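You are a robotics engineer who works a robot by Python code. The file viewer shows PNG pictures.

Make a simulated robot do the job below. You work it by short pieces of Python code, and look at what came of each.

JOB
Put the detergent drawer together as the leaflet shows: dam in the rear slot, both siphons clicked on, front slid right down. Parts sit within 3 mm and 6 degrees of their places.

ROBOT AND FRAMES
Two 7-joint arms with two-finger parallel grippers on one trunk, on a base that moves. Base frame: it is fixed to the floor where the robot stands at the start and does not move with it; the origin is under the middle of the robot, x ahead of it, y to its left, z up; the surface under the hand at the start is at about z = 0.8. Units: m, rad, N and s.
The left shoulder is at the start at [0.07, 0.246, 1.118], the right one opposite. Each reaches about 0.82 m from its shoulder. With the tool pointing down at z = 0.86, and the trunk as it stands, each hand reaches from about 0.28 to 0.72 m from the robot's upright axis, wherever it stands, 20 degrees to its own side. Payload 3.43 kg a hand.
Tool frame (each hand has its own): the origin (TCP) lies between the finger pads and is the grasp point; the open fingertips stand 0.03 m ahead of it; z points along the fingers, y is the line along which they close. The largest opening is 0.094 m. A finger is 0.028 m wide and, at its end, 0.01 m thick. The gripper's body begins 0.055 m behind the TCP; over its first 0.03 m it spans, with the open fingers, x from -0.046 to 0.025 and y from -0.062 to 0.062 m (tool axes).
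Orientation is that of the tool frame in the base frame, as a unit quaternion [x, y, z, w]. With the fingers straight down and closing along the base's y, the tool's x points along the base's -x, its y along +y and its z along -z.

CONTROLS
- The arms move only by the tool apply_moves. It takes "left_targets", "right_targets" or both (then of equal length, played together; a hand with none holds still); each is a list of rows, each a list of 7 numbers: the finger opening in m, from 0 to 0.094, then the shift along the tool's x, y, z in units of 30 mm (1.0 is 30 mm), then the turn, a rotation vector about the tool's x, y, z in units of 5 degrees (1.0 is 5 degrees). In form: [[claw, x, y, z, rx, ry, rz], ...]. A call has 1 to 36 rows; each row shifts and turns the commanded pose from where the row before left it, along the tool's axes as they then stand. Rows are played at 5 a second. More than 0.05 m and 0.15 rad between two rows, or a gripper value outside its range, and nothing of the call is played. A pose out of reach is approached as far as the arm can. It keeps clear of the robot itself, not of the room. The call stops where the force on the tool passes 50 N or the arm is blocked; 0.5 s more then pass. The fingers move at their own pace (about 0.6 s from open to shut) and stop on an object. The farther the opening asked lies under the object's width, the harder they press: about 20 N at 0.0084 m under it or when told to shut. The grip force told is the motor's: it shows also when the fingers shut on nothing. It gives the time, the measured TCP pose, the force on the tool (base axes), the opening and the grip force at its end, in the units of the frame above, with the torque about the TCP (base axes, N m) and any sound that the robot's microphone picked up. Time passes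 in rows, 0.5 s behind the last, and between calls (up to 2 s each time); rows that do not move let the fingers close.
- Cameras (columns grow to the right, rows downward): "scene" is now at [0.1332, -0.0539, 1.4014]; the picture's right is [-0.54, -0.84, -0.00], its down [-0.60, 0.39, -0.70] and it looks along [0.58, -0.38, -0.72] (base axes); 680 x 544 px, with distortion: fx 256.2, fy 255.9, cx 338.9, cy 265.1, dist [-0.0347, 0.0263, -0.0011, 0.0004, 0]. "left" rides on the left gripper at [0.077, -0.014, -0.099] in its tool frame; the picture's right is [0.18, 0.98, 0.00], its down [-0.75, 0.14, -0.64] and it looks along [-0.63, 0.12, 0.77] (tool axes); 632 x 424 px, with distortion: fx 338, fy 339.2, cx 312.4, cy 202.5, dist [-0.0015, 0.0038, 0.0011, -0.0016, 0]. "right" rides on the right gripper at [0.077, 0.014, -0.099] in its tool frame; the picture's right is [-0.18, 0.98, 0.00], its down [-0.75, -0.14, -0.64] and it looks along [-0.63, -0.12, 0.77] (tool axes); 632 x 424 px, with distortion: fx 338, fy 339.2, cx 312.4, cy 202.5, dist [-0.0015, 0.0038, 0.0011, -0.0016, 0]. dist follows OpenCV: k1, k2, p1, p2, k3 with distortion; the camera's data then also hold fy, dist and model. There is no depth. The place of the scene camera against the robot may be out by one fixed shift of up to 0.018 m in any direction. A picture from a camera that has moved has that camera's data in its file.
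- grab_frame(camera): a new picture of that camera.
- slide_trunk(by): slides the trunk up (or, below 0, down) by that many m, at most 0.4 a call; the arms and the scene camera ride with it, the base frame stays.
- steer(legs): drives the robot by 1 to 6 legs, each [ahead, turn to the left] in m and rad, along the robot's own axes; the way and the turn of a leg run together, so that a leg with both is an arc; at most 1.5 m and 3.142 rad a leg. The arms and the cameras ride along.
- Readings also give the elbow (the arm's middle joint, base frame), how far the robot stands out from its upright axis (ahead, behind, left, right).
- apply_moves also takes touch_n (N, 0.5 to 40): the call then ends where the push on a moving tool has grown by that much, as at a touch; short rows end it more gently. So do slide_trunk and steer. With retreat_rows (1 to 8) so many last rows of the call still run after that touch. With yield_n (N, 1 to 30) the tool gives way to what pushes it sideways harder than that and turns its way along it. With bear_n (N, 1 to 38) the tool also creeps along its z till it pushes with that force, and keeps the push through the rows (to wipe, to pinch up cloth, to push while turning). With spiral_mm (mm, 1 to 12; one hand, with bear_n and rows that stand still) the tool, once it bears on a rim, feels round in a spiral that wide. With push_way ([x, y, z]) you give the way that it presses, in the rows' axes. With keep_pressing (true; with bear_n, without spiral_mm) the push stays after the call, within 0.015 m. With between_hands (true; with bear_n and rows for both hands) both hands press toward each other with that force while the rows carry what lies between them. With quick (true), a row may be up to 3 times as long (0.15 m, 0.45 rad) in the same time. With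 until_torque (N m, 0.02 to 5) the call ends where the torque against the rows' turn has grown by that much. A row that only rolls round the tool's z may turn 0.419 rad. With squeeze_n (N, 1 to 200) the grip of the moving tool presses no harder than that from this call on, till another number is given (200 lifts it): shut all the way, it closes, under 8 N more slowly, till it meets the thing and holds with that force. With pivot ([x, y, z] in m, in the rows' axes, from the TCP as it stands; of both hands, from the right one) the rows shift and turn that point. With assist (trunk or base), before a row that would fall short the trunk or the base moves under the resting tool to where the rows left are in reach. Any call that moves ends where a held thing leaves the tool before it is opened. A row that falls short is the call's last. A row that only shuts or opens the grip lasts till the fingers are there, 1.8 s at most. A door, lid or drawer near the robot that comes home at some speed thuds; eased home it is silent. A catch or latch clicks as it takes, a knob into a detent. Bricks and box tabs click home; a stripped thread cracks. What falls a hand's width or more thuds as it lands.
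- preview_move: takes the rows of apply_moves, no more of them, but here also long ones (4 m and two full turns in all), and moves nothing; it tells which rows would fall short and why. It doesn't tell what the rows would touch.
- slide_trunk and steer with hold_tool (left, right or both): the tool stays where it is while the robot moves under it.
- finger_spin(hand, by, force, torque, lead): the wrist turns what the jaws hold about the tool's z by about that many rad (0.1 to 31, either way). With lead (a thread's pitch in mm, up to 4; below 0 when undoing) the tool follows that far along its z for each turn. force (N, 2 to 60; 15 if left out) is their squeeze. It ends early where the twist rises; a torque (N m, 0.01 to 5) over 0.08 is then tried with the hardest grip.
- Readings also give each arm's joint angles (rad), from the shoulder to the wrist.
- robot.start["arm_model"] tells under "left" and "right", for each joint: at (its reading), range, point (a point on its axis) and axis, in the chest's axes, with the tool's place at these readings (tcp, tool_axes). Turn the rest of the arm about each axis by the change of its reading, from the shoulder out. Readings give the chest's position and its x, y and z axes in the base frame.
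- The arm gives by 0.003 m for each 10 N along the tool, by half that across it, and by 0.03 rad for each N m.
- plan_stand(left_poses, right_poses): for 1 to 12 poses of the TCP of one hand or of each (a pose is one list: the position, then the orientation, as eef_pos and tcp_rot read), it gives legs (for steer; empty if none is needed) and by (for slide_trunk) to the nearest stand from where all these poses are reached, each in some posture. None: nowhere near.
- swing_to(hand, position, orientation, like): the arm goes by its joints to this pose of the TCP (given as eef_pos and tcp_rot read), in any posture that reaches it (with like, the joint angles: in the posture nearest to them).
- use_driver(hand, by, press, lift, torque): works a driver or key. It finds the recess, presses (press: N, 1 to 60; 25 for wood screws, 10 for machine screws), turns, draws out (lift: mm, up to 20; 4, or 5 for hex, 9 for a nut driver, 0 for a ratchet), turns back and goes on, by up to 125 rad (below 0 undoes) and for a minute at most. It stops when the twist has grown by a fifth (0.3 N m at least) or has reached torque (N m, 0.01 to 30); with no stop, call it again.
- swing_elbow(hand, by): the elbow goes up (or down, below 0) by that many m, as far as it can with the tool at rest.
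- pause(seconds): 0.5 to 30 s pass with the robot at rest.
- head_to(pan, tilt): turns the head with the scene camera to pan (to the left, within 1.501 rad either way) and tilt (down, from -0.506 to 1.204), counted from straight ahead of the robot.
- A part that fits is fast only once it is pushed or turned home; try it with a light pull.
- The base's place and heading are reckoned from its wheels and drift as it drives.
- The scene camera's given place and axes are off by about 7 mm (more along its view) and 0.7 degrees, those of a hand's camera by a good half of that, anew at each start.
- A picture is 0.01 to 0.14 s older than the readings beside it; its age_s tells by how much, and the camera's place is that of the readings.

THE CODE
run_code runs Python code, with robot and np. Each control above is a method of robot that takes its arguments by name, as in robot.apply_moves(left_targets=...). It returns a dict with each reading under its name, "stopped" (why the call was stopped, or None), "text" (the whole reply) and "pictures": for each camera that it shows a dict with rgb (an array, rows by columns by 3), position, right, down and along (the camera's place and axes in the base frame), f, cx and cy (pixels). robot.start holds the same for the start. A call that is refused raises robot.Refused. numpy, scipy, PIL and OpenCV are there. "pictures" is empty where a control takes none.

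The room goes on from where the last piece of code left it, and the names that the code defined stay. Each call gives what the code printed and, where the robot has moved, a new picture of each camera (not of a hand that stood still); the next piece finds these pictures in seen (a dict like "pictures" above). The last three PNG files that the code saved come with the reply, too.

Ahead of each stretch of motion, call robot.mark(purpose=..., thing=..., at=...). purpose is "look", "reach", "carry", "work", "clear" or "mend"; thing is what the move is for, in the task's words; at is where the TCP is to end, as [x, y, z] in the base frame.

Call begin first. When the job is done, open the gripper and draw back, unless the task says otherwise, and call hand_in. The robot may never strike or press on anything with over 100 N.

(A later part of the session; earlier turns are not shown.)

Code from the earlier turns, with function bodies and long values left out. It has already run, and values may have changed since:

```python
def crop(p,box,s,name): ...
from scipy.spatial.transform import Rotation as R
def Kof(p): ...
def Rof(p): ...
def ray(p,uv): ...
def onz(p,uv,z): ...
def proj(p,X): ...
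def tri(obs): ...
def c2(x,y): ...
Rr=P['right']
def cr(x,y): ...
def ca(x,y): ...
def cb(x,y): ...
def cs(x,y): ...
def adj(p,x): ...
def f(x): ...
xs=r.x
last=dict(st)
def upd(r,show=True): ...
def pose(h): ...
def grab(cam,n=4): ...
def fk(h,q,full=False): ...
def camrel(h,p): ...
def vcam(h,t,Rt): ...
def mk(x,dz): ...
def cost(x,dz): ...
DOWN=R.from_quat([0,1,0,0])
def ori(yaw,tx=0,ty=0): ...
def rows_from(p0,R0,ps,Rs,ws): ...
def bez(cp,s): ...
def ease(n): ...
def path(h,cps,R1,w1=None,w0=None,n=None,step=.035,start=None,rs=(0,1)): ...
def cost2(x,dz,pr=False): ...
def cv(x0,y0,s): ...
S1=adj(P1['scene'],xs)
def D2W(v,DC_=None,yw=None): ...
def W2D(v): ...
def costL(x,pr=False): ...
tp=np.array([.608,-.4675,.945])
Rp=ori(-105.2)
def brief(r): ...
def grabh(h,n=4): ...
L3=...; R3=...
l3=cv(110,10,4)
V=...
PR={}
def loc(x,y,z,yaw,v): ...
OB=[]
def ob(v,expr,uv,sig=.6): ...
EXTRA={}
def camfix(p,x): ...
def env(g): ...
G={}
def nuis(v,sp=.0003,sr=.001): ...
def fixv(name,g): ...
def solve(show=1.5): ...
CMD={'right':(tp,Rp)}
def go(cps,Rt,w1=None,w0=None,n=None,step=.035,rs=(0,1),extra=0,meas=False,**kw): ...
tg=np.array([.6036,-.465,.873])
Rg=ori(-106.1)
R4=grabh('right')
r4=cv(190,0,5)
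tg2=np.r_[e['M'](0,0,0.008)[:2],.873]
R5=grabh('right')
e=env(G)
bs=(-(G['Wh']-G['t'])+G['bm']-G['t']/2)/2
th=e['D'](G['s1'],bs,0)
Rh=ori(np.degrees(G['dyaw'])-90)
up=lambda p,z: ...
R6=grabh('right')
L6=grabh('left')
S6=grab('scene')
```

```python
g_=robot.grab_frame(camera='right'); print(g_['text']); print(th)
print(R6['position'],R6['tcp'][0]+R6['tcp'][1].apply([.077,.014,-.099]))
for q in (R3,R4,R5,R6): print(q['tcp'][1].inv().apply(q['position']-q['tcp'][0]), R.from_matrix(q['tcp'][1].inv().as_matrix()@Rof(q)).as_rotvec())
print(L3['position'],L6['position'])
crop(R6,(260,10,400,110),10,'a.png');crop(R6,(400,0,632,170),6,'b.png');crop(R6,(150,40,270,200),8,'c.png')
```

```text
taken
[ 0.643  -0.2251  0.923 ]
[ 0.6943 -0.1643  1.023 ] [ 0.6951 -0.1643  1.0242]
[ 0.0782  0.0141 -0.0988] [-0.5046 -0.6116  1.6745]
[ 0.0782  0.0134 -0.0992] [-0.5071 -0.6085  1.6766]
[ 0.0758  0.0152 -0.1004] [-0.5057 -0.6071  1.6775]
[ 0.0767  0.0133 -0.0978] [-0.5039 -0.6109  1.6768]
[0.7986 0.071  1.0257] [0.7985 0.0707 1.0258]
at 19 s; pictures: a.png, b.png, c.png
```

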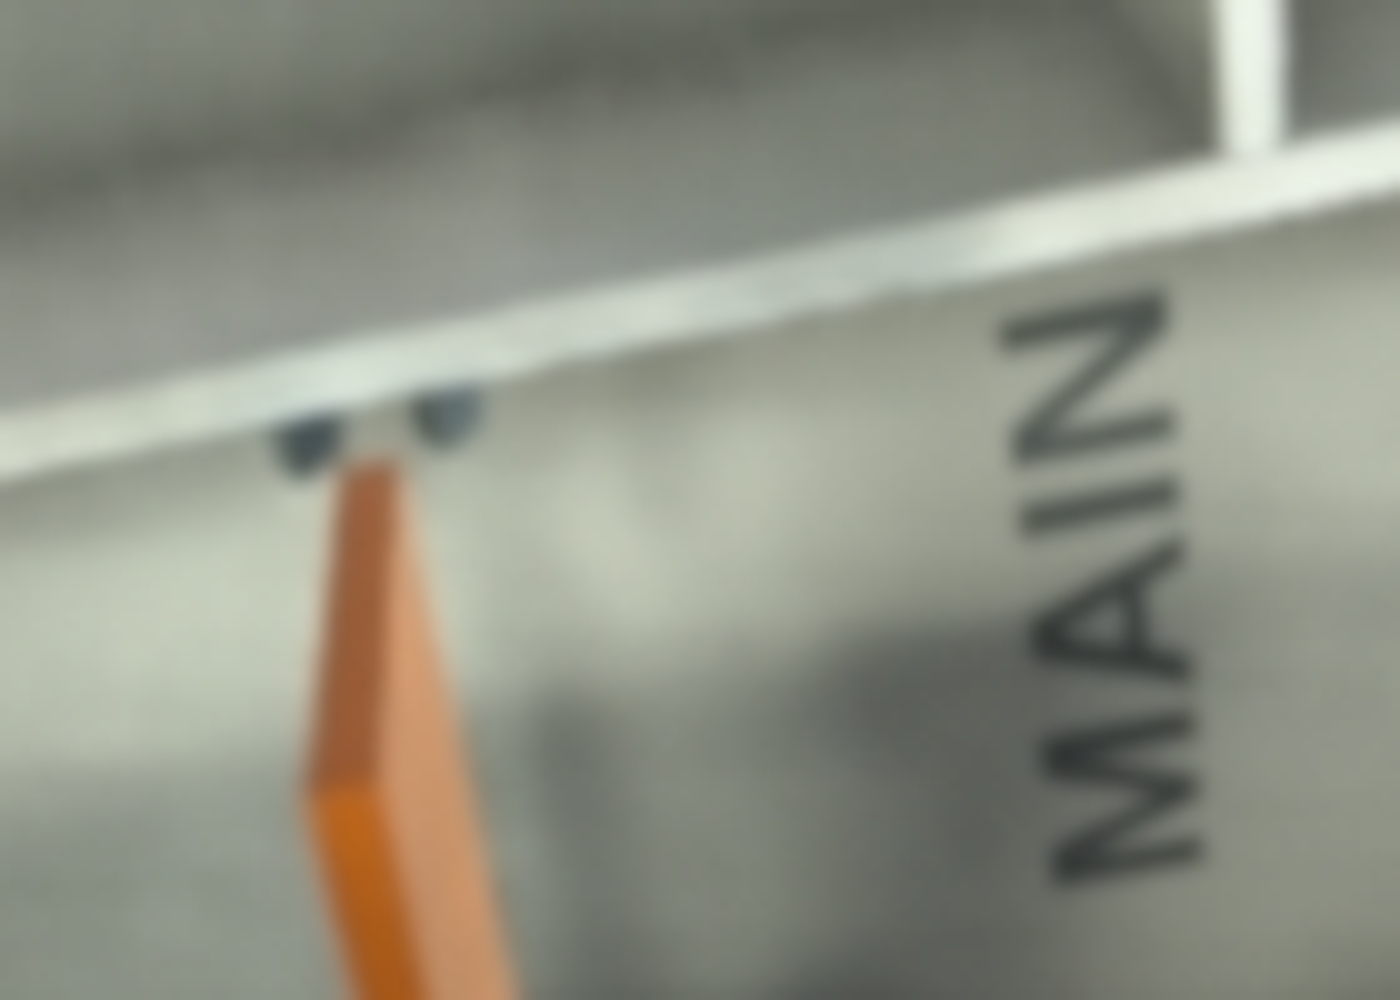

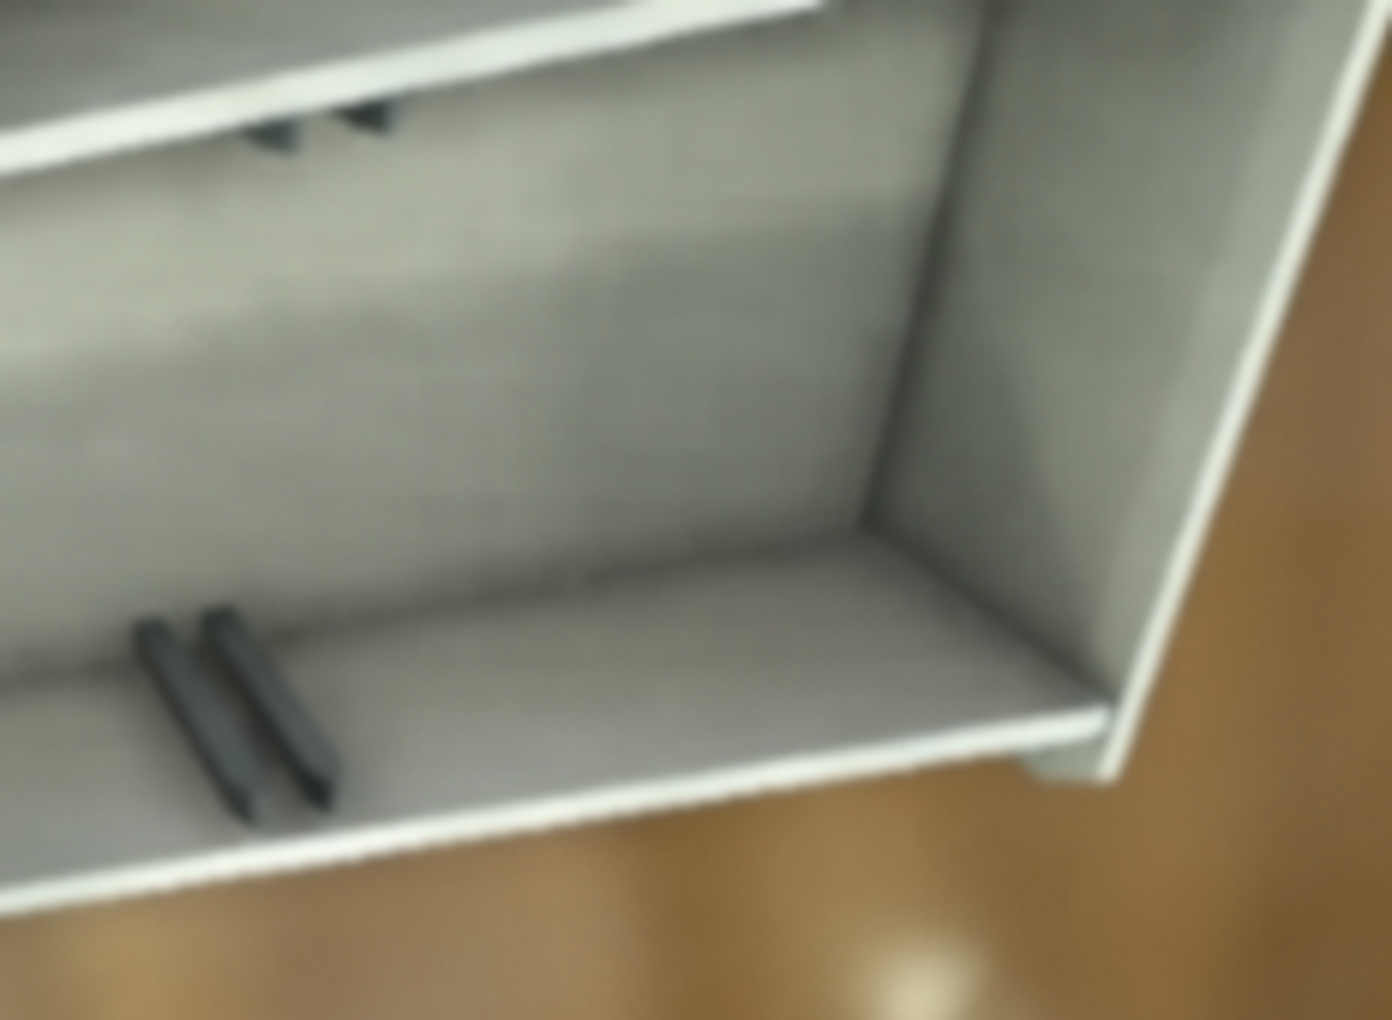

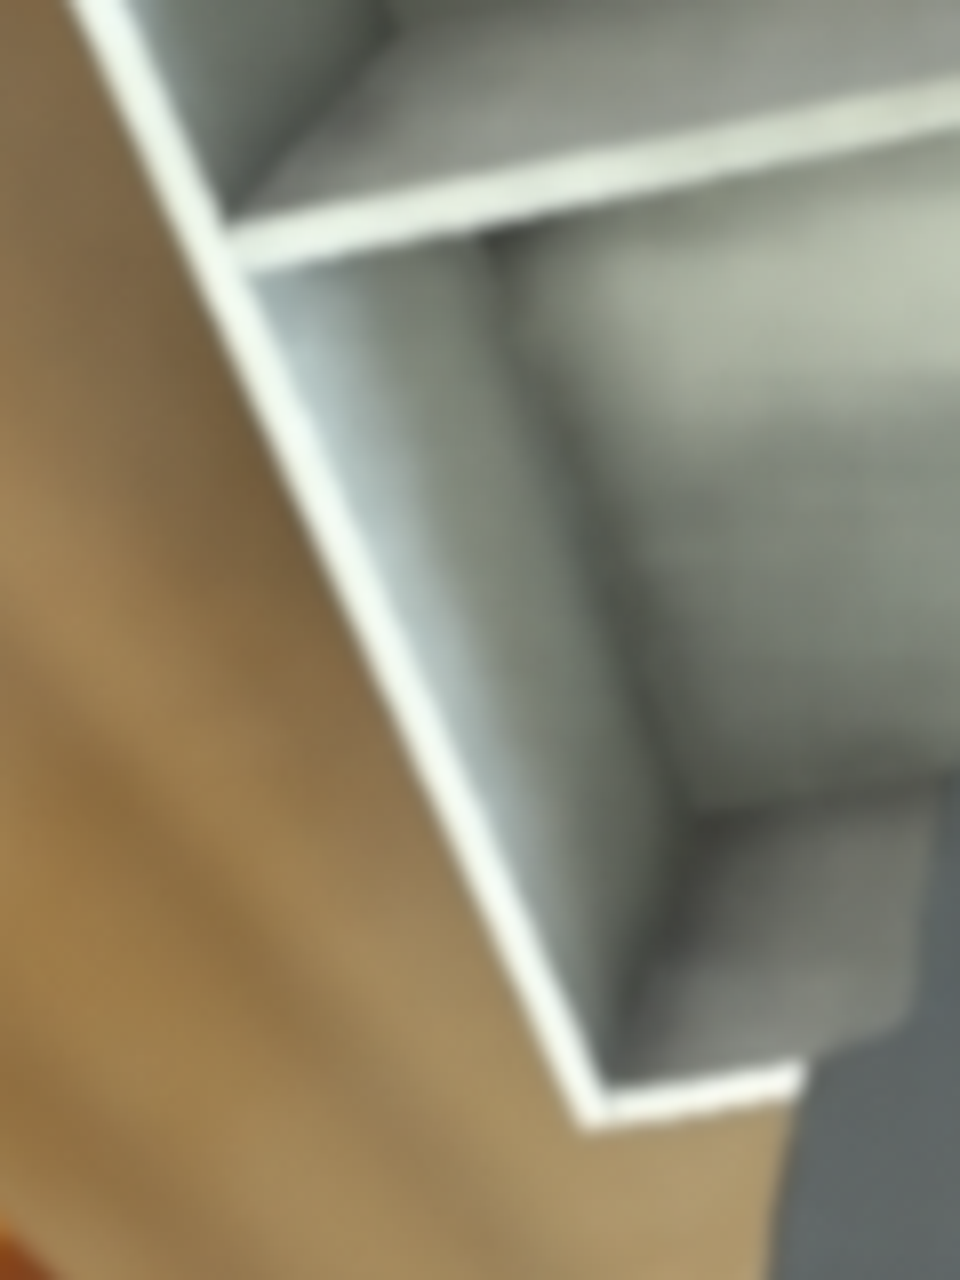

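```python
NOM={'right':(np.array([.0772,.0142,-.099]),R.from_matrix([q['tcp'][1].inv().as_matrix()@Rof(q) for q in (Rr,R3,R4,R5,R6)]).mean())}
Mir=np.diag([1,-1,1.]); NOM['left']=(Mir@NOM['right'][0],R.from_matrix(Mir@NOM['right'][1].as_matrix()@np.diag([-1,1,1.])))
def fuse(p,h):
    q=dict(p); t,Rt=p['tcp']; q['position']=(p['position']+t+Rt.apply(NOM[h][0]))/2
    q['right'],q['down'],q['along']=R.concatenate([R.from_matrix(Rof(p)),Rt*NOM[h][1]]).mean().as_matrix().T; return q
def addv(n,p,h):
    V[n]=(fuse(p,h) if 'tcp' in p else p,h,1); nuis(n,.0006,.0015)
def fixv(name,g):
    p,h,grp=V[name]; q=camfix(p,[g.get(f'_{name}_{i}',0) for i in range(6)])
    if h in NOM:
        Rt=R.from_matrix(Rof(q))*NOM[h][1].inv(); q['tcp']=(q['position']-Rt.apply(NOM[h][0]),Rt)
    return camfix(q,[g[f'{h}{i}'] for i in range(6)])
for v in ['R0','L0','R2']: nuis(v,.0008,.002)
addv('R3',R3,'right');addv('R4',R4,'right');addv('L3',L3,'left');addv('R5',R5,'right');addv('R6',R6,'right');addv('L6',L6,'left')
for i in range(6): PR[f'scene{i}']=(0,.012 if i<3 else .012)
addv('S6',adj(S6,xs),'scene');addv('S1',S1,'scene')
a6=cv(260,10,10);b6=cv(400,0,6);c6=cv(150,40,8);l6=cv(170,80,7);s6=cv(280,270,12);s1=cv(275,250,11);s1a=cv(375,240,9)
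PR.update(fl=(.003,.001),hx=(0,.002),hy=(0,.001),hz=(.065,.004),hp=(0,.01),hr=(0,.01)); PR['t']=(.0025,.0002)
ob('R6','D(am,bm,H)',a6(1257,182),.4);ob('R6','D(s1,bm-t/2-.002,sh)',a6(377,425),.7);ob('R6','D(s2,bm-t/2-.002,sh)',b6(335,124),.8);ob('R6','D(s2,-Wh+t+.002,sh)',b6(287,808),.8)
ob('R6','D(Lh-t/2,-Wh+t/2,H)',b6(1129,716),.4);ob('R6','D(Lh-t/2,-Fh,H)',b6(1107,779),.5);ob('R6','D(Lh-t,-Wh+t,fl)',b6(868,527),1)
ob('R6','D(-Lh+t/2,bm,H)',c6(216,256),.4);ob('R6','D(-Lh+t/2,-Wh+t/2,H)',c6(594,1114),.4);ob('R6','D(-Lh+t,-Wh+t,fl)',c6(690,822),1);ob('R6','D(-Lh+t,bm+t/2,fl)',c6(388,30),1)
def held(g,e,v): return e['TL'](g['hx']+v[1]+g['hr']*v[2],g['hy']+v[0]+g['hp']*v[2],g['hz']-v[2]+g['hr']*v[1])
EXTRA['HM']=held
ob('R6','HM(0,mW,0)',a6(372,459),.4);ob('R6','HM(0,mW,mH)',a6(342,790),.5)
r5=cv(190,0,5); ob('R5','HM(0,mW,0)',r5(531,283),.4);ob('R5','M(0,mW,0)',r5(531,283),.8)
def heldin(view):
    def fn(g,e,v):
        t,Rt=fixv(view,g)['tcp']; return held(g,{'TL':lambda *w:t+Rt.apply(w)},v)
    return fn
EXTRA['HM6']=heldin('R6')
ob('L6','HM6(0,mW,0)',l6(425,562));ob('L6','D(am,bm,H)',l6(749,565),.4);ob('L6','D(am,Wh-t/2,H)',l6(861,291),.4);ob('L6','D(p1a,pb,ph)',l6(385,266));ob('L6','D(s2,-Wh+t+.002,sh)',l6(865,773),1)
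for o in [o for o in OB if o[0]=='L3' and 'Lh' in o[1]]: ob('L6',o[1],o[3]+(np.array(l6(861,291))-l3(730,447)),o[4])
ob('S6','HM6(0,mW,0)',s6(416,396),.4);ob('S6','HM6(0,-mW,0)',s6(722,381),.4);ob('S6','HM6(0,mW,mH)',s6(398,257),.4);ob('S6','HM6(0,-mW,mH)',s6(728,240),.4)
ob('S6','D(-Lh+t/2,bm,H)',s6(409,676),.4);ob('S6','D(-Lh+t/2,Wh-t/2,H)',s6(70,690),.4);ob('S6','D(-Lh+t/2,-Wh+t/2,H)',s6(757,657),.4);ob('S6','D(am,Wh-t/2,H)',s6(109,257),.4);ob('S6','D(p1a,pb,ph)',s6(257,497),.5);ob('S6','D(p2a,pb,ph)',s6(275,104),.5)
for ex,uv in [('D(-Lh+t/2,bm,H)',(431,840)),('D(-Lh+t/2,Wh-t/2,H)',(120,858)),('D(-Lh+t/2,-Wh+t/2,H)',(750,823)),('D(am,Wh-t/2,H)',(152,457)),('D(am,bm,H)',(432,444)),('D(Lh-t/2,bm,H)',(433,115)),('D(Lh-t/2,Wh-t/2,H)',(178,127)),('D(Lh-t/2,-Wh+t/2,H)',(694,103))]: ob('S1',ex,s1(*uv),.4)
for k,kk,l in [('Y','y',[(720,335),(561,378),(445,211),(598,178)]),('Bl','b',[(961,272),(810,311),(683,158),(825,127)])]:
    for sg_,uv in zip([('-','-'),('-',''),('',''),('','-')],l): ob('S1',f'{k}({sg_[0]}{kk}L,{sg_[1]}{kk}W,0)',s1a(*uv),.5)
solve()
def inD(X): return R.from_euler('z',-G['dyaw']).apply(np.array(X)-[G['dx'],G['dy'],G['z0']])
e=env(G)
print(inD(e['HM6'](0,G['mW'],0)),inD(e['HM6'](0,-G['mW'],0)),inD(e['HM6'](0,0,.04)),'walls',G['bm']-G['t']/2,-G['Wh']+G['t'],'s1',G['s1'])
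t6=fixv('R6',G)['tcp'];print(t6[0],(t6[1]*DOWN.inv()).as_euler('zxy',degrees=True))
```

```text
right0 0.8±0.4; right1 0.2±0.9; right2 -5.7±1.1; right3 2.8±2.4; right4 0.7±1.8; right5 8.9±2.0; left0 0.3±0.5; left1 4.2±0.9; left2 7.2±1.1; left3 -2.2±2.7; left4 3.0±2.4; left5 0.1±2.0; odo0 0.7±1.3; odo1 0.0±1.6; odo2 -1.8±2.3; xf 13.7±0.7; zf 30.1±0.9; wf 0.8±0.3; dx 700.6±0.5; dy -218.0±0.7; dyaw -29.09°±0.13; z0 800.5±1.3; H 48.4±0.6; Lh 110.8±0.3; Wh 69.2±0.2; t 2.6±0.2; Fh 74.9±0.4; bm 1.4±0.2; am -1.6±0.2; p1a -56.4±0.3; p2a 53.3±0.5; pb 34.9±0.4; ph 33.6±0.7; s1 -46.2±0.4; s2 32.2±0.3; sh 45.7±0.8; mx 601.4±0.5; my -463.6±0.7; myaw -16.12°±0.26; mz 806.7±1.8; mH 42.3±0.9; mW 32.9±0.2; mT 58.6±0.9; mtw 12.4±0.1; mtt 5.8±0.1; mlean 48.9±5.2; yx 574.3±0.7; yy -560.0±0.9; yyaw -16.14°±0.31; yz 839.9±1.6; yL 36.1±0.3; yW 29.0±0.2; yT 17.5±0.7; bx 549.8±0.8; by -647.6±1.3; byaw -16.12°±0.34; bz 838.7±2.2; bL 36.0±0.3; bW 28.8±0.3; scene0 -7.3±3.1; scene1 -3.9±4.0; scene2 -8.1±2.2; scene3 -3.7±5.7; scene4 5.4±4.2; scene5 6.5±3.0; fl 3.6±0.8; hx -0.4±0.6; hy -0.5±0.3; hz 67.7±1.4; hp 8.1±5.6; hr 3.9±6.7
rms 0.6178942707179509
R0 D(-Lh+t/2,bm,H) [ 1.5 -0.1]
R1 D(-Lh+t/2,bm,H) [ 1.4 -1.2]
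R4 M(0,mW,mH) [0.5 2.7]
R6 D(-Lh+t,bm+t/2,fl) [1.6 1.1]

[-0.046  -0.0007  0.0557] [-0.046  -0.0664  0.0557] [-0.0455 -0.0336  0.0957] walls 0.00014577437914179022 -0.06664643361749474 s1 -0.0461935298548751
[ 0.6448 -0.2252  0.924 ] [-119.0952    0.2538    0.0596]
at 19 s; pictures: none, as the robot has not moved
```

```python
def dvec(a,b,z=0): return R.from_euler('z',G['dyaw']).apply([a,b,z])
def rel(ds,w,**kw):
    p,Rt=CMD['right']; ws=w if hasattr(w,'__len__') else [w]*len(ds)
    rows=[[float(x),*map(float,Rt.inv().apply(d)/.03),0,0,0] for d,x in zip(ds,ws)]
    r=upd(robot.apply_moves(right_targets=rows,**kw),False); brief(r)
    CMD['right']=(p+np.sum(ds,0),Rt) if not r['stopped'] and 'bear_n' not in kw else (pose('right')[0],Rt)
    return r
ds=[dvec(-.0002,.0003,-.002),dvec(0,0,-.002)]+[dvec(0,0,-.0013)]*7+[dvec(0,0,-.003)]+[dvec(0,0,-.005)]*6+[dvec(0,0,-.003)]+[dvec(0,0,-.0012)]*7
robot.mark(purpose='carry',thing='dam',at=[.645,-.225,.871])
r=rel(ds,0,touch_n=4)
R7=grabh('right');L7=grabh('left');crop(R7,(120,0,520,230),3.5,'a.png');crop(L7,(170,80,330,220),7,'b.png')
S7=grab('scene');crop(S7,(280,270,355,345),12,'c.png')
```

```text
stopped stopped in row 22 (right hand): the force on the tool changed by as much as was asked; the commanded pose now lies on the row's line, as far along as the tool got | pos [ 0.6442 -0.2239  0.8718] yaw/tilt [-119.07    0.26    0.02] F [0.9, -0.1, 0.5] T [0.03, 0.0, -0.01] w 0.0109 g 20.3
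right_joint angles: [2.501, -0.19, -0.049, 1.951, 0.52, -0.67, 2.033]
right joints allow a turn about the tool's z of: [0.524, -6.283]
stopped in row 22 (right hand): the force on the tool changed by as much as was asked; the commanded pose now lies on the row's line, as far along as the tool got
at 23 s; pictures: scene, right, a.png, b.png, c.png
```

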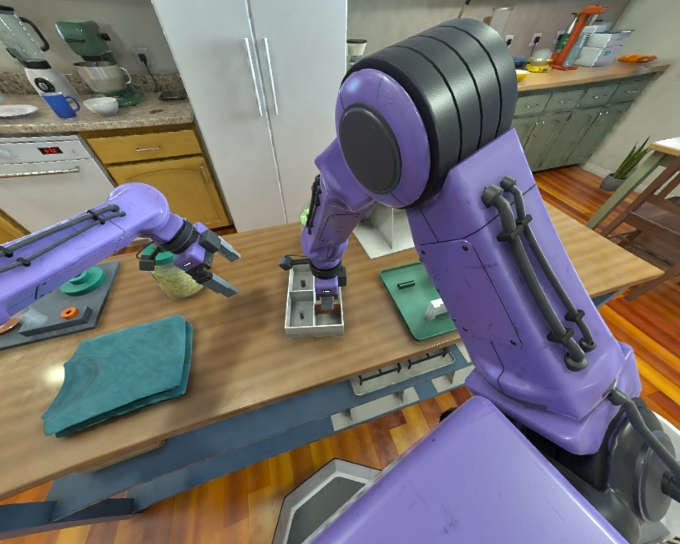

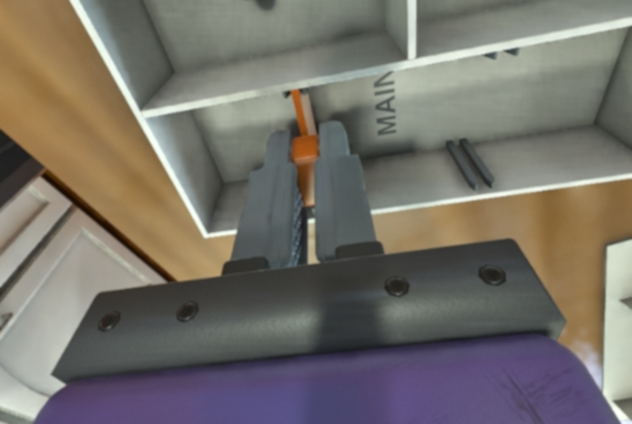

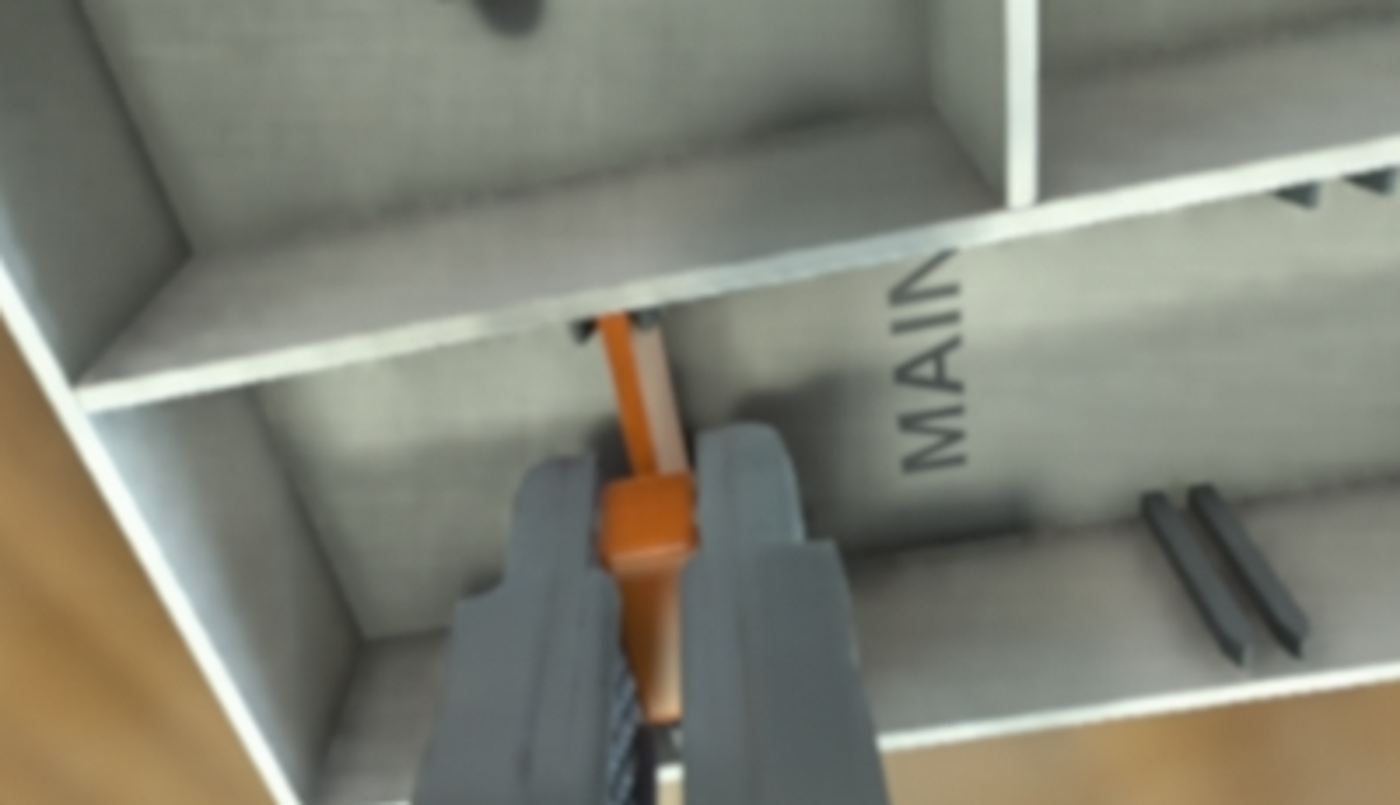

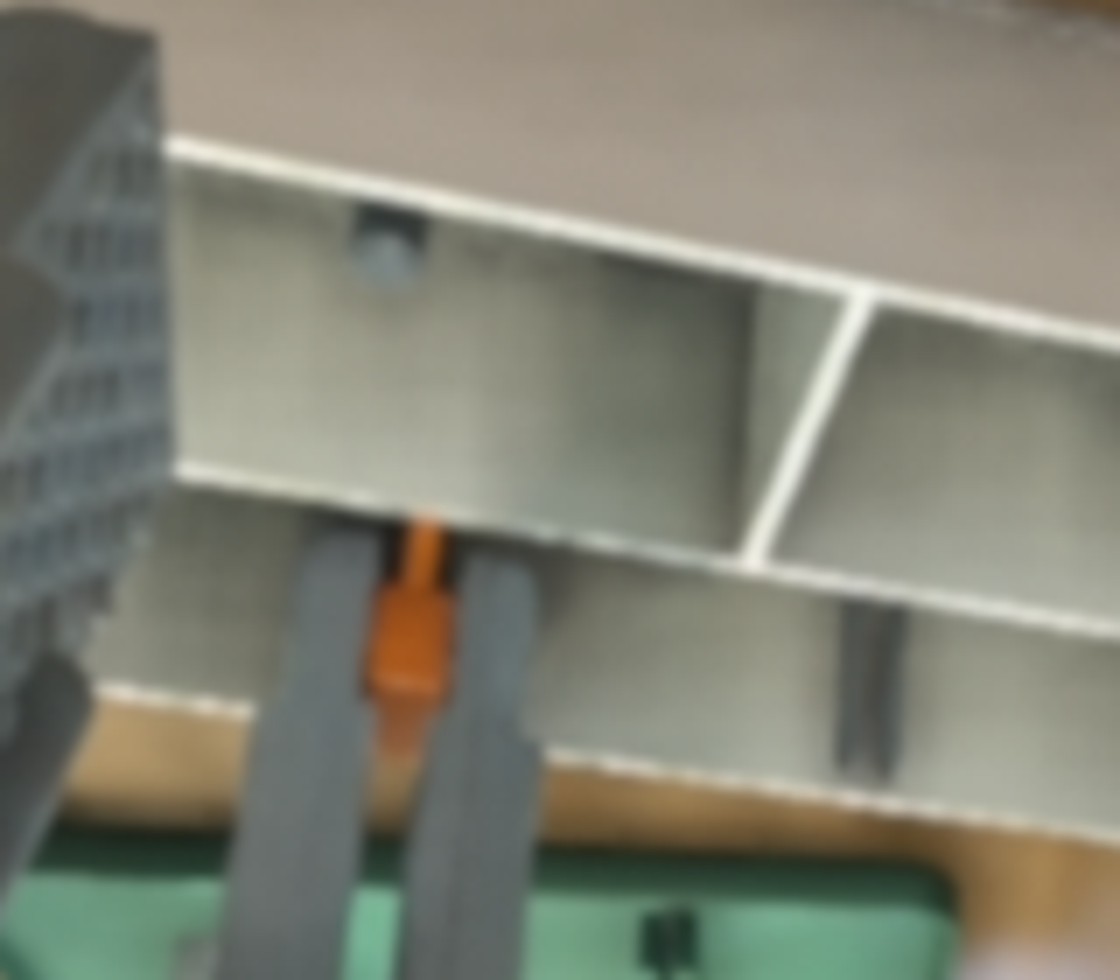

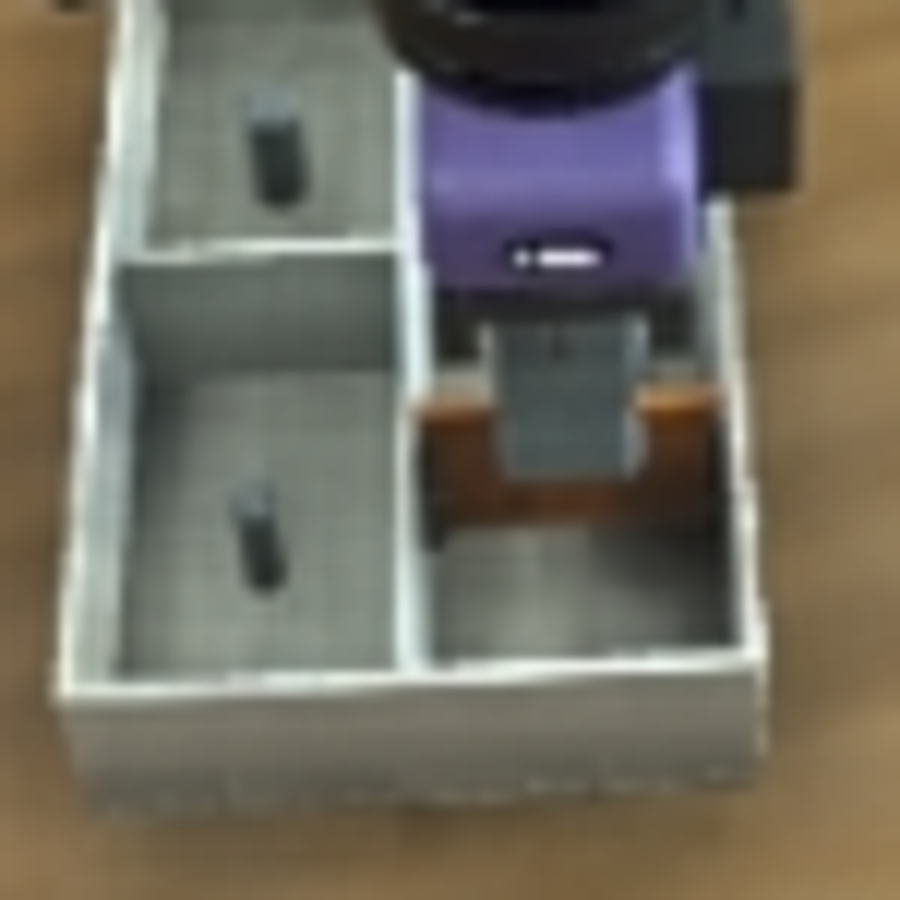

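```python
p0=CMD['right'][0]
robot.mark(purpose='clear',thing='dam',at=up(p0,.92).tolist())
tb=np.array([G['bx'],G['by'],.925]);Rb=ori(np.degrees(G['byaw']))
Rt=CMD['right'][1]
r=rel([np.zeros(3),[0,0,.004],[0,0,.012],[0,0,.02]],[.028]*4)
robot.mark(purpose='reach',thing='blue siphon',at=tb.tolist())
r=go([up(p0,.98),up(tb,1.0),tb],Rb,w0=.028,w1=.04,step=.04,rs=(.03,.97))
R8=grabh('right');crop(R8,(180,0,460,200),5,'a.png')
S8=grab('scene');crop(S8,(280,270,355,345),12,'c.png')
```

```text
stopped None | pos [ 0.6433 -0.2243  0.9088] yaw/tilt [-119.07    0.16   -0.04] F [-0.5, 0.0, 0.4] T [0.0, 0.0, -0.01] w 0.028 g 0.2
right_joint angles: [2.601, -0.199, -0.052, 1.967, 0.531, -0.768, 2.072]
right joints allow a turn about the tool's z of: [0.349, -6.283]
stopped None | pos [ 0.5496 -0.6493  0.9257] yaw/tilt [-16.21   0.26   0.19] F [-0.2, 0.1, -0.7] T [0.01, -0.01, -0.03] w 0.0399 g 0.0
right_joint angles: [2.745, 0.724, -0.684, 1.47, -0.002, -1.073, -0.178]
right joints allow a turn about the tool's z of: [3.665, -2.967]
at 30 s; pictures: scene, right, a.png, c.png
```

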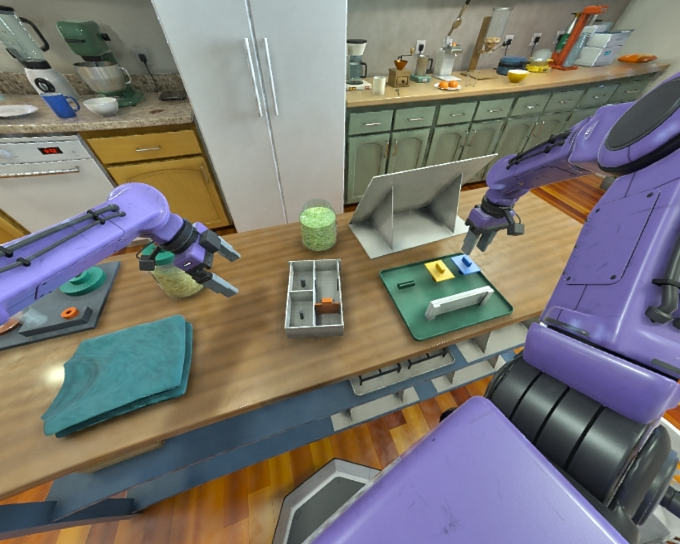

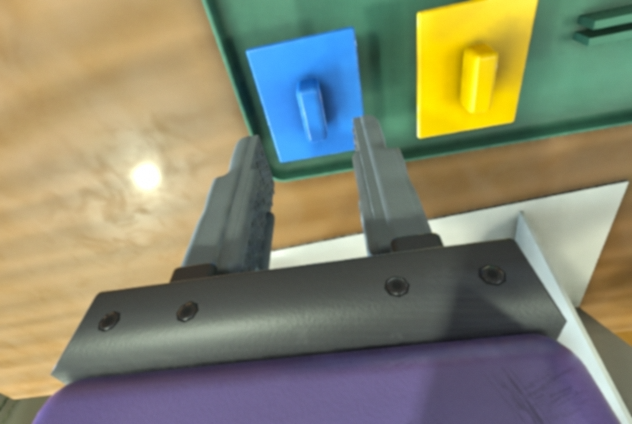

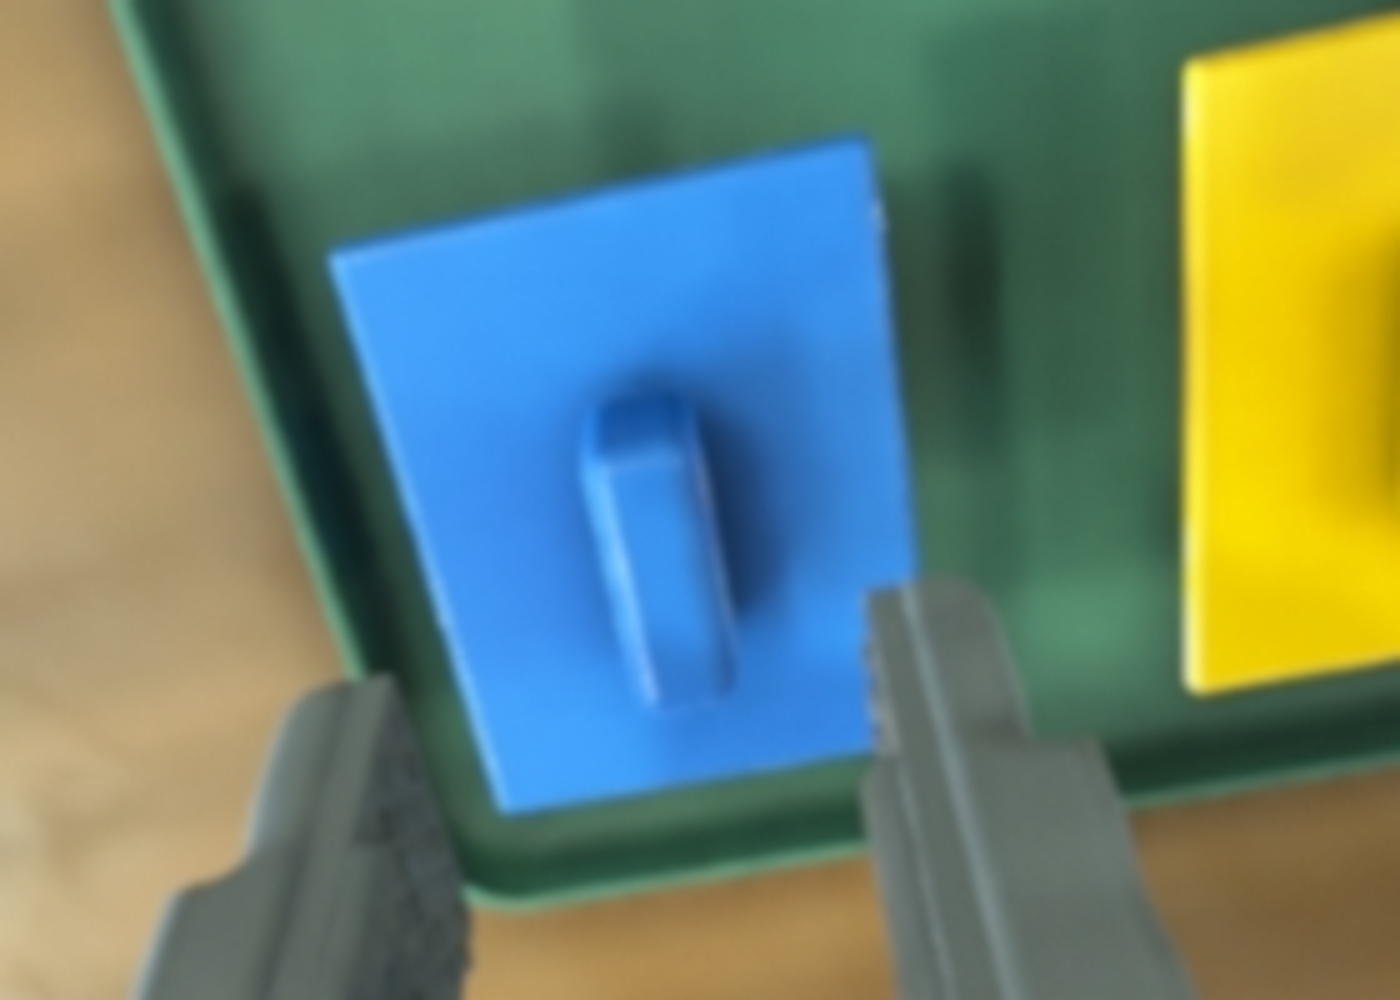

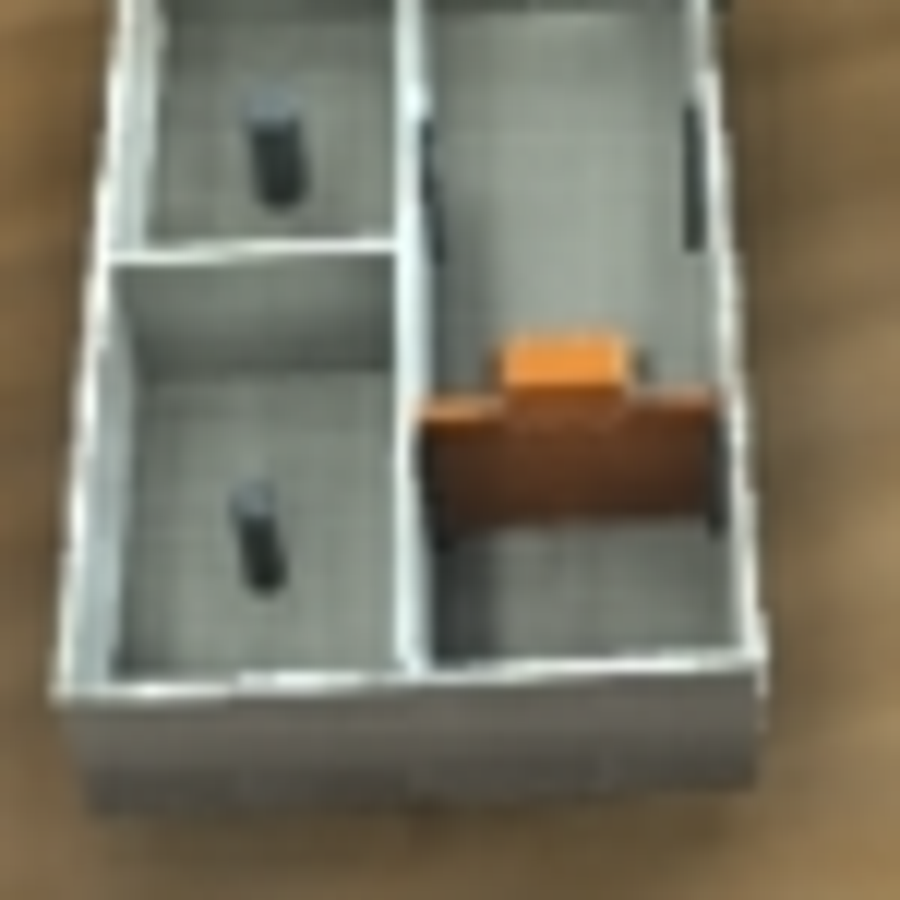

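```python
r8=cv(180,0,5);addv('R8',R8,'right')
ob('R8','Bl(-bL,-bW,0)',r8(326,256));ob('R8','Bl(-bL,bW,0)',r8(873,141));ob('R8','Bl(bL,-bW,0)',r8(501,816));ob('R8','Bl(0,0,yT)',r8(662,588),1)
ob('R8','Y(-yL,-yW,0)',r8(1183,70));ob('R8','Y(yL,-yW,0)',r8(1185,696));ob('R8','Y(yL,yW,0)',(515,121.5),1)
r7=cv(120,0,3.5);addv('R7',R7,'right')
ob('R7','D(am,bm,H)',r7(1020,221),.8);ob('R7','D(-Lh+t/2,bm,H)',r7(73,402),.8);ob('R7','D(-Lh+t/2,-Wh+t/2,H)',(205.5,235),.8);ob('R7','D(-Lh+t,-Wh+t,fl)',r7(362,640),1);ob('R7','D(-Lh+t,bm+t/2,fl)',r7(190,253),1);ob('R7','D(s2,-Wh+t+.002,sh)',r7(1272,656),1);ob('R7','D(Lh-t,-Wh+t,fl)',(594,122.5),1.2)
solve()
tgb=np.array([G['bx'],G['by'],G['bz']+.032]);Rb=ori(np.degrees(G['byaw']))
t8=fixv('R8',G)['tcp'][0];print(t8,tgb)
CMD['right']=(t8,CMD['right'][1])
robot.mark(purpose='reach',thing='blue siphon',at=tgb.tolist())
r=go([up(tgb,.9),tgb],Rb,w0=.04,w1=.026,step=.016)
R9=grabh('right');crop(R9,(180,40,460,260),5,'a.png')
```

```text
right0 0.9±0.3; right1 0.4±0.8; right2 -6.2±1.0; right3 2.6±2.2; right4 1.0±1.7; right5 7.9±1.7; left0 0.2±0.5; left1 4.5±0.9; left2 6.8±1.1; left3 -2.2±2.7; left4 3.5±2.4; left5 0.0±1.9; odo0 0.9±1.2; odo1 0.2±1.6; odo2 -2.1±2.2; xf 13.7±0.6; zf 30.0±0.9; wf 0.9±0.3; dx 700.6±0.4; dy -217.8±0.6; dyaw -29.08°±0.11; z0 800.7±1.3; H 48.4±0.6; Lh 110.9±0.3; Wh 69.3±0.2; t 2.6±0.2; Fh 74.9±0.4; bm 1.5±0.2; am -1.6±0.2; p1a -56.4±0.3; p2a 53.4±0.5; pb 34.9±0.4; ph 33.7±0.7; s1 -46.2±0.4; s2 32.3±0.3; sh 46.0±0.7; mx 601.6±0.4; my -463.6±0.5; myaw -16.06°±0.26; mz 807.0±1.6; mH 42.4±0.8; mW 32.9±0.2; mT 58.7±0.9; mtw 12.4±0.1; mtt 5.8±0.1; mlean 49.4±5.1; yx 574.6±0.5; yy -560.4±0.5; yyaw -15.84°±0.22; yz 840.1±1.3; yL 36.0±0.2; yW 29.4±0.2; yT 17.6±0.6; bx 549.9±0.6; by -647.1±0.7; byaw -16.05°±0.24; bz 840.4±1.5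; bL 35.9±0.2; bW 29.0±0.2; scene0 -8.2±3.0; scene1 -3.7±4.0; scene2 -8.6±2.1; scene3 -3.0±5.6; scene4 6.3±4.1; scene5 5.0±2.6; fl 3.7±0.7; hx -0.4±0.5; hy -0.5±0.3; hz 67.3±1.3; hp 8.5±5.6; hr 4.3±6.7
rms 0.6430748651653072
R0 D(-Lh+t/2,bm,H) [ 1.5 -0.1]
R1 D(-Lh+t/2,bm,H) [ 1.5 -1.2]
R4 M(0,mW,mH) [0.5 2.7]
R6 D(-Lh+t,bm+t/2,fl) [1.6 1.1]
R7 D(-Lh+t,bm+t/2,fl) [1.3 0.8]

[ 0.5492 -0.6481  0.9259] [ 0.5499 -0.6471  0.8724]
stopped None | pos [ 0.5498 -0.6488  0.8722] yaw/tilt [-16.21   0.28   0.31] F [0.0, -0.2, 0.4] T [0.0, 0.0, -0.01] w 0.026 g 0.1
right_joint angles: [2.63, 0.796, -0.632, 1.457, -0.045, -0.953, -0.209]
right joints allow a turn about the tool's z of: [3.84, -3.142]
at 31 s; pictures: scene, right, a.png
```

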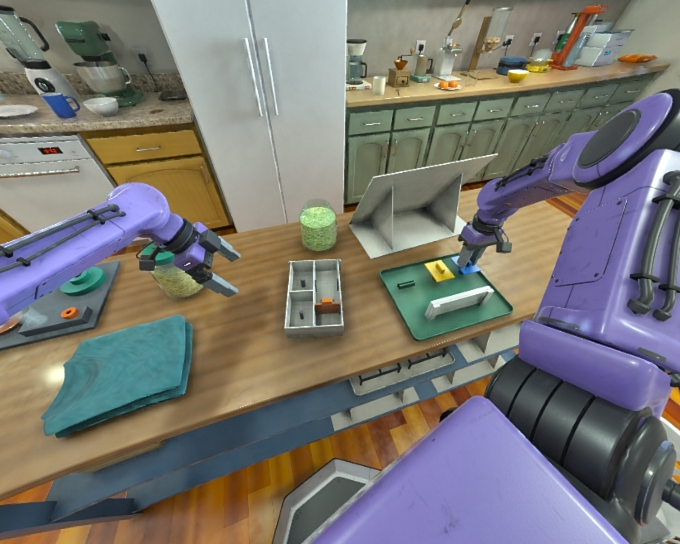

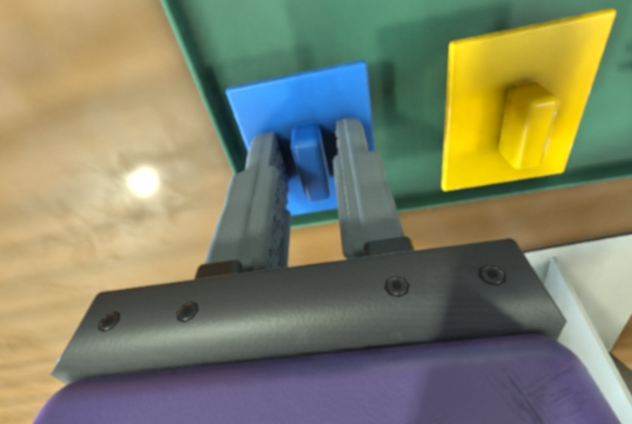

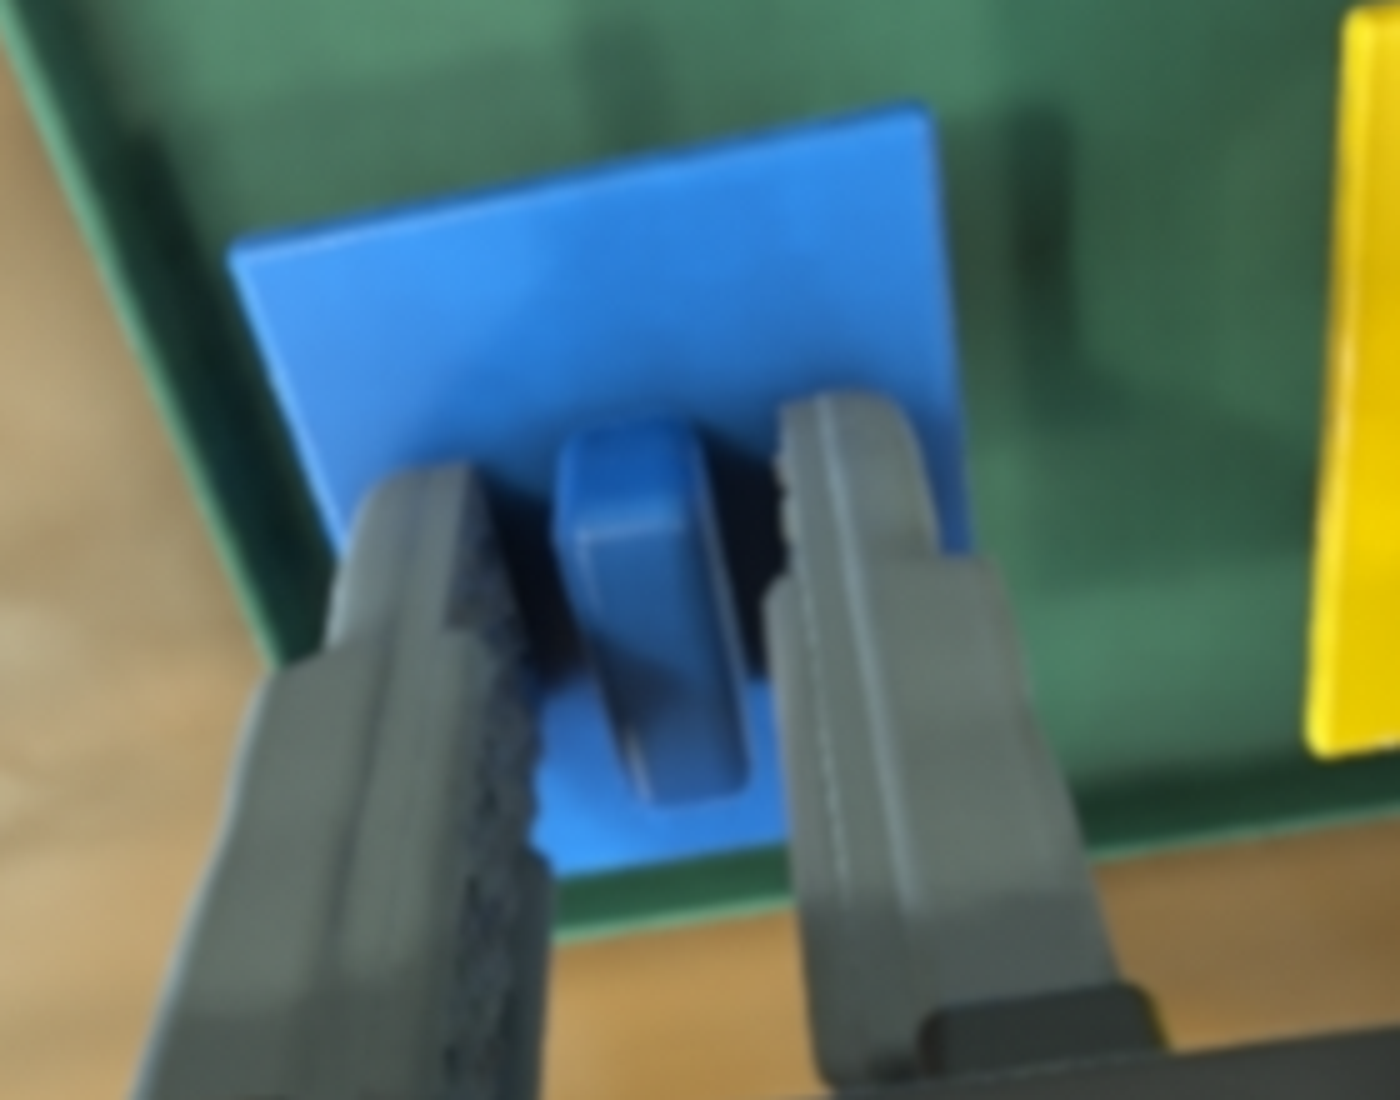

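```python
r9=cv(180,40,5);addv('R9',R9,'right')
ob('R9','Bl(-bL,-bW,0)',r9(226,260));ob('R9','Bl(-bL,bW,0)',r9(937,112))
r=rel([[0,0,-.0004],np.zeros(3)],0)
R10=grabh('right')
e=env(G);th=up(e['D'](G['p1a'],G['pb'],0),.925);Rh=ori(np.degrees(G['dyaw']))
if 0.007<last['right_width']<0.016:
    robot.mark(purpose='carry',thing='blue siphon',at=th.tolist())
    p0=CMD['right'][0]
    r=go([up(p0,.92),up(p0,.96),up(p0,.99),up(th,1.0),up(th,.98),th],Rh,w0=0,w1=0,step=.042,rs=(.25,.9))
    R11=grabh('right');L11=grabh('left');crop(R11,(150,0,480,260),4,'a.png');crop(L11,(150,80,330,220),7,'b.png')
    S11=grab('scene');crop(S11,(275,270,350,345),12,'c.png')
```

```text
stopped None | pos [ 0.5498 -0.6489  0.8726] yaw/tilt [-16.21   0.28   0.31] F [0.1, -0.9, 2.5] T [-0.02, 0.02, 0.01] w 0.0111 g 19.8
right_joint angles: [2.628, 0.796, -0.63, 1.456, -0.045, -0.953, -0.209]
right joints allow a turn about the tool's z of: [3.84, -3.142]
stopped None | pos [ 0.6707 -0.16    0.9255] yaw/tilt [-29.43  -0.08   0.14] F [-0.3, -0.2, 0.9] T [-0.01, -0.01, -0.03] w 0.0111 g 20.3
right_joint angles: [2.58, -0.192, 0.113, 1.822, 0.375, -0.866, 0.831]
right joints allow a turn about the tool's z of: [0.349, -5.061]
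at 38 s; pictures: scene, right, a.png, b.png, c.png
```

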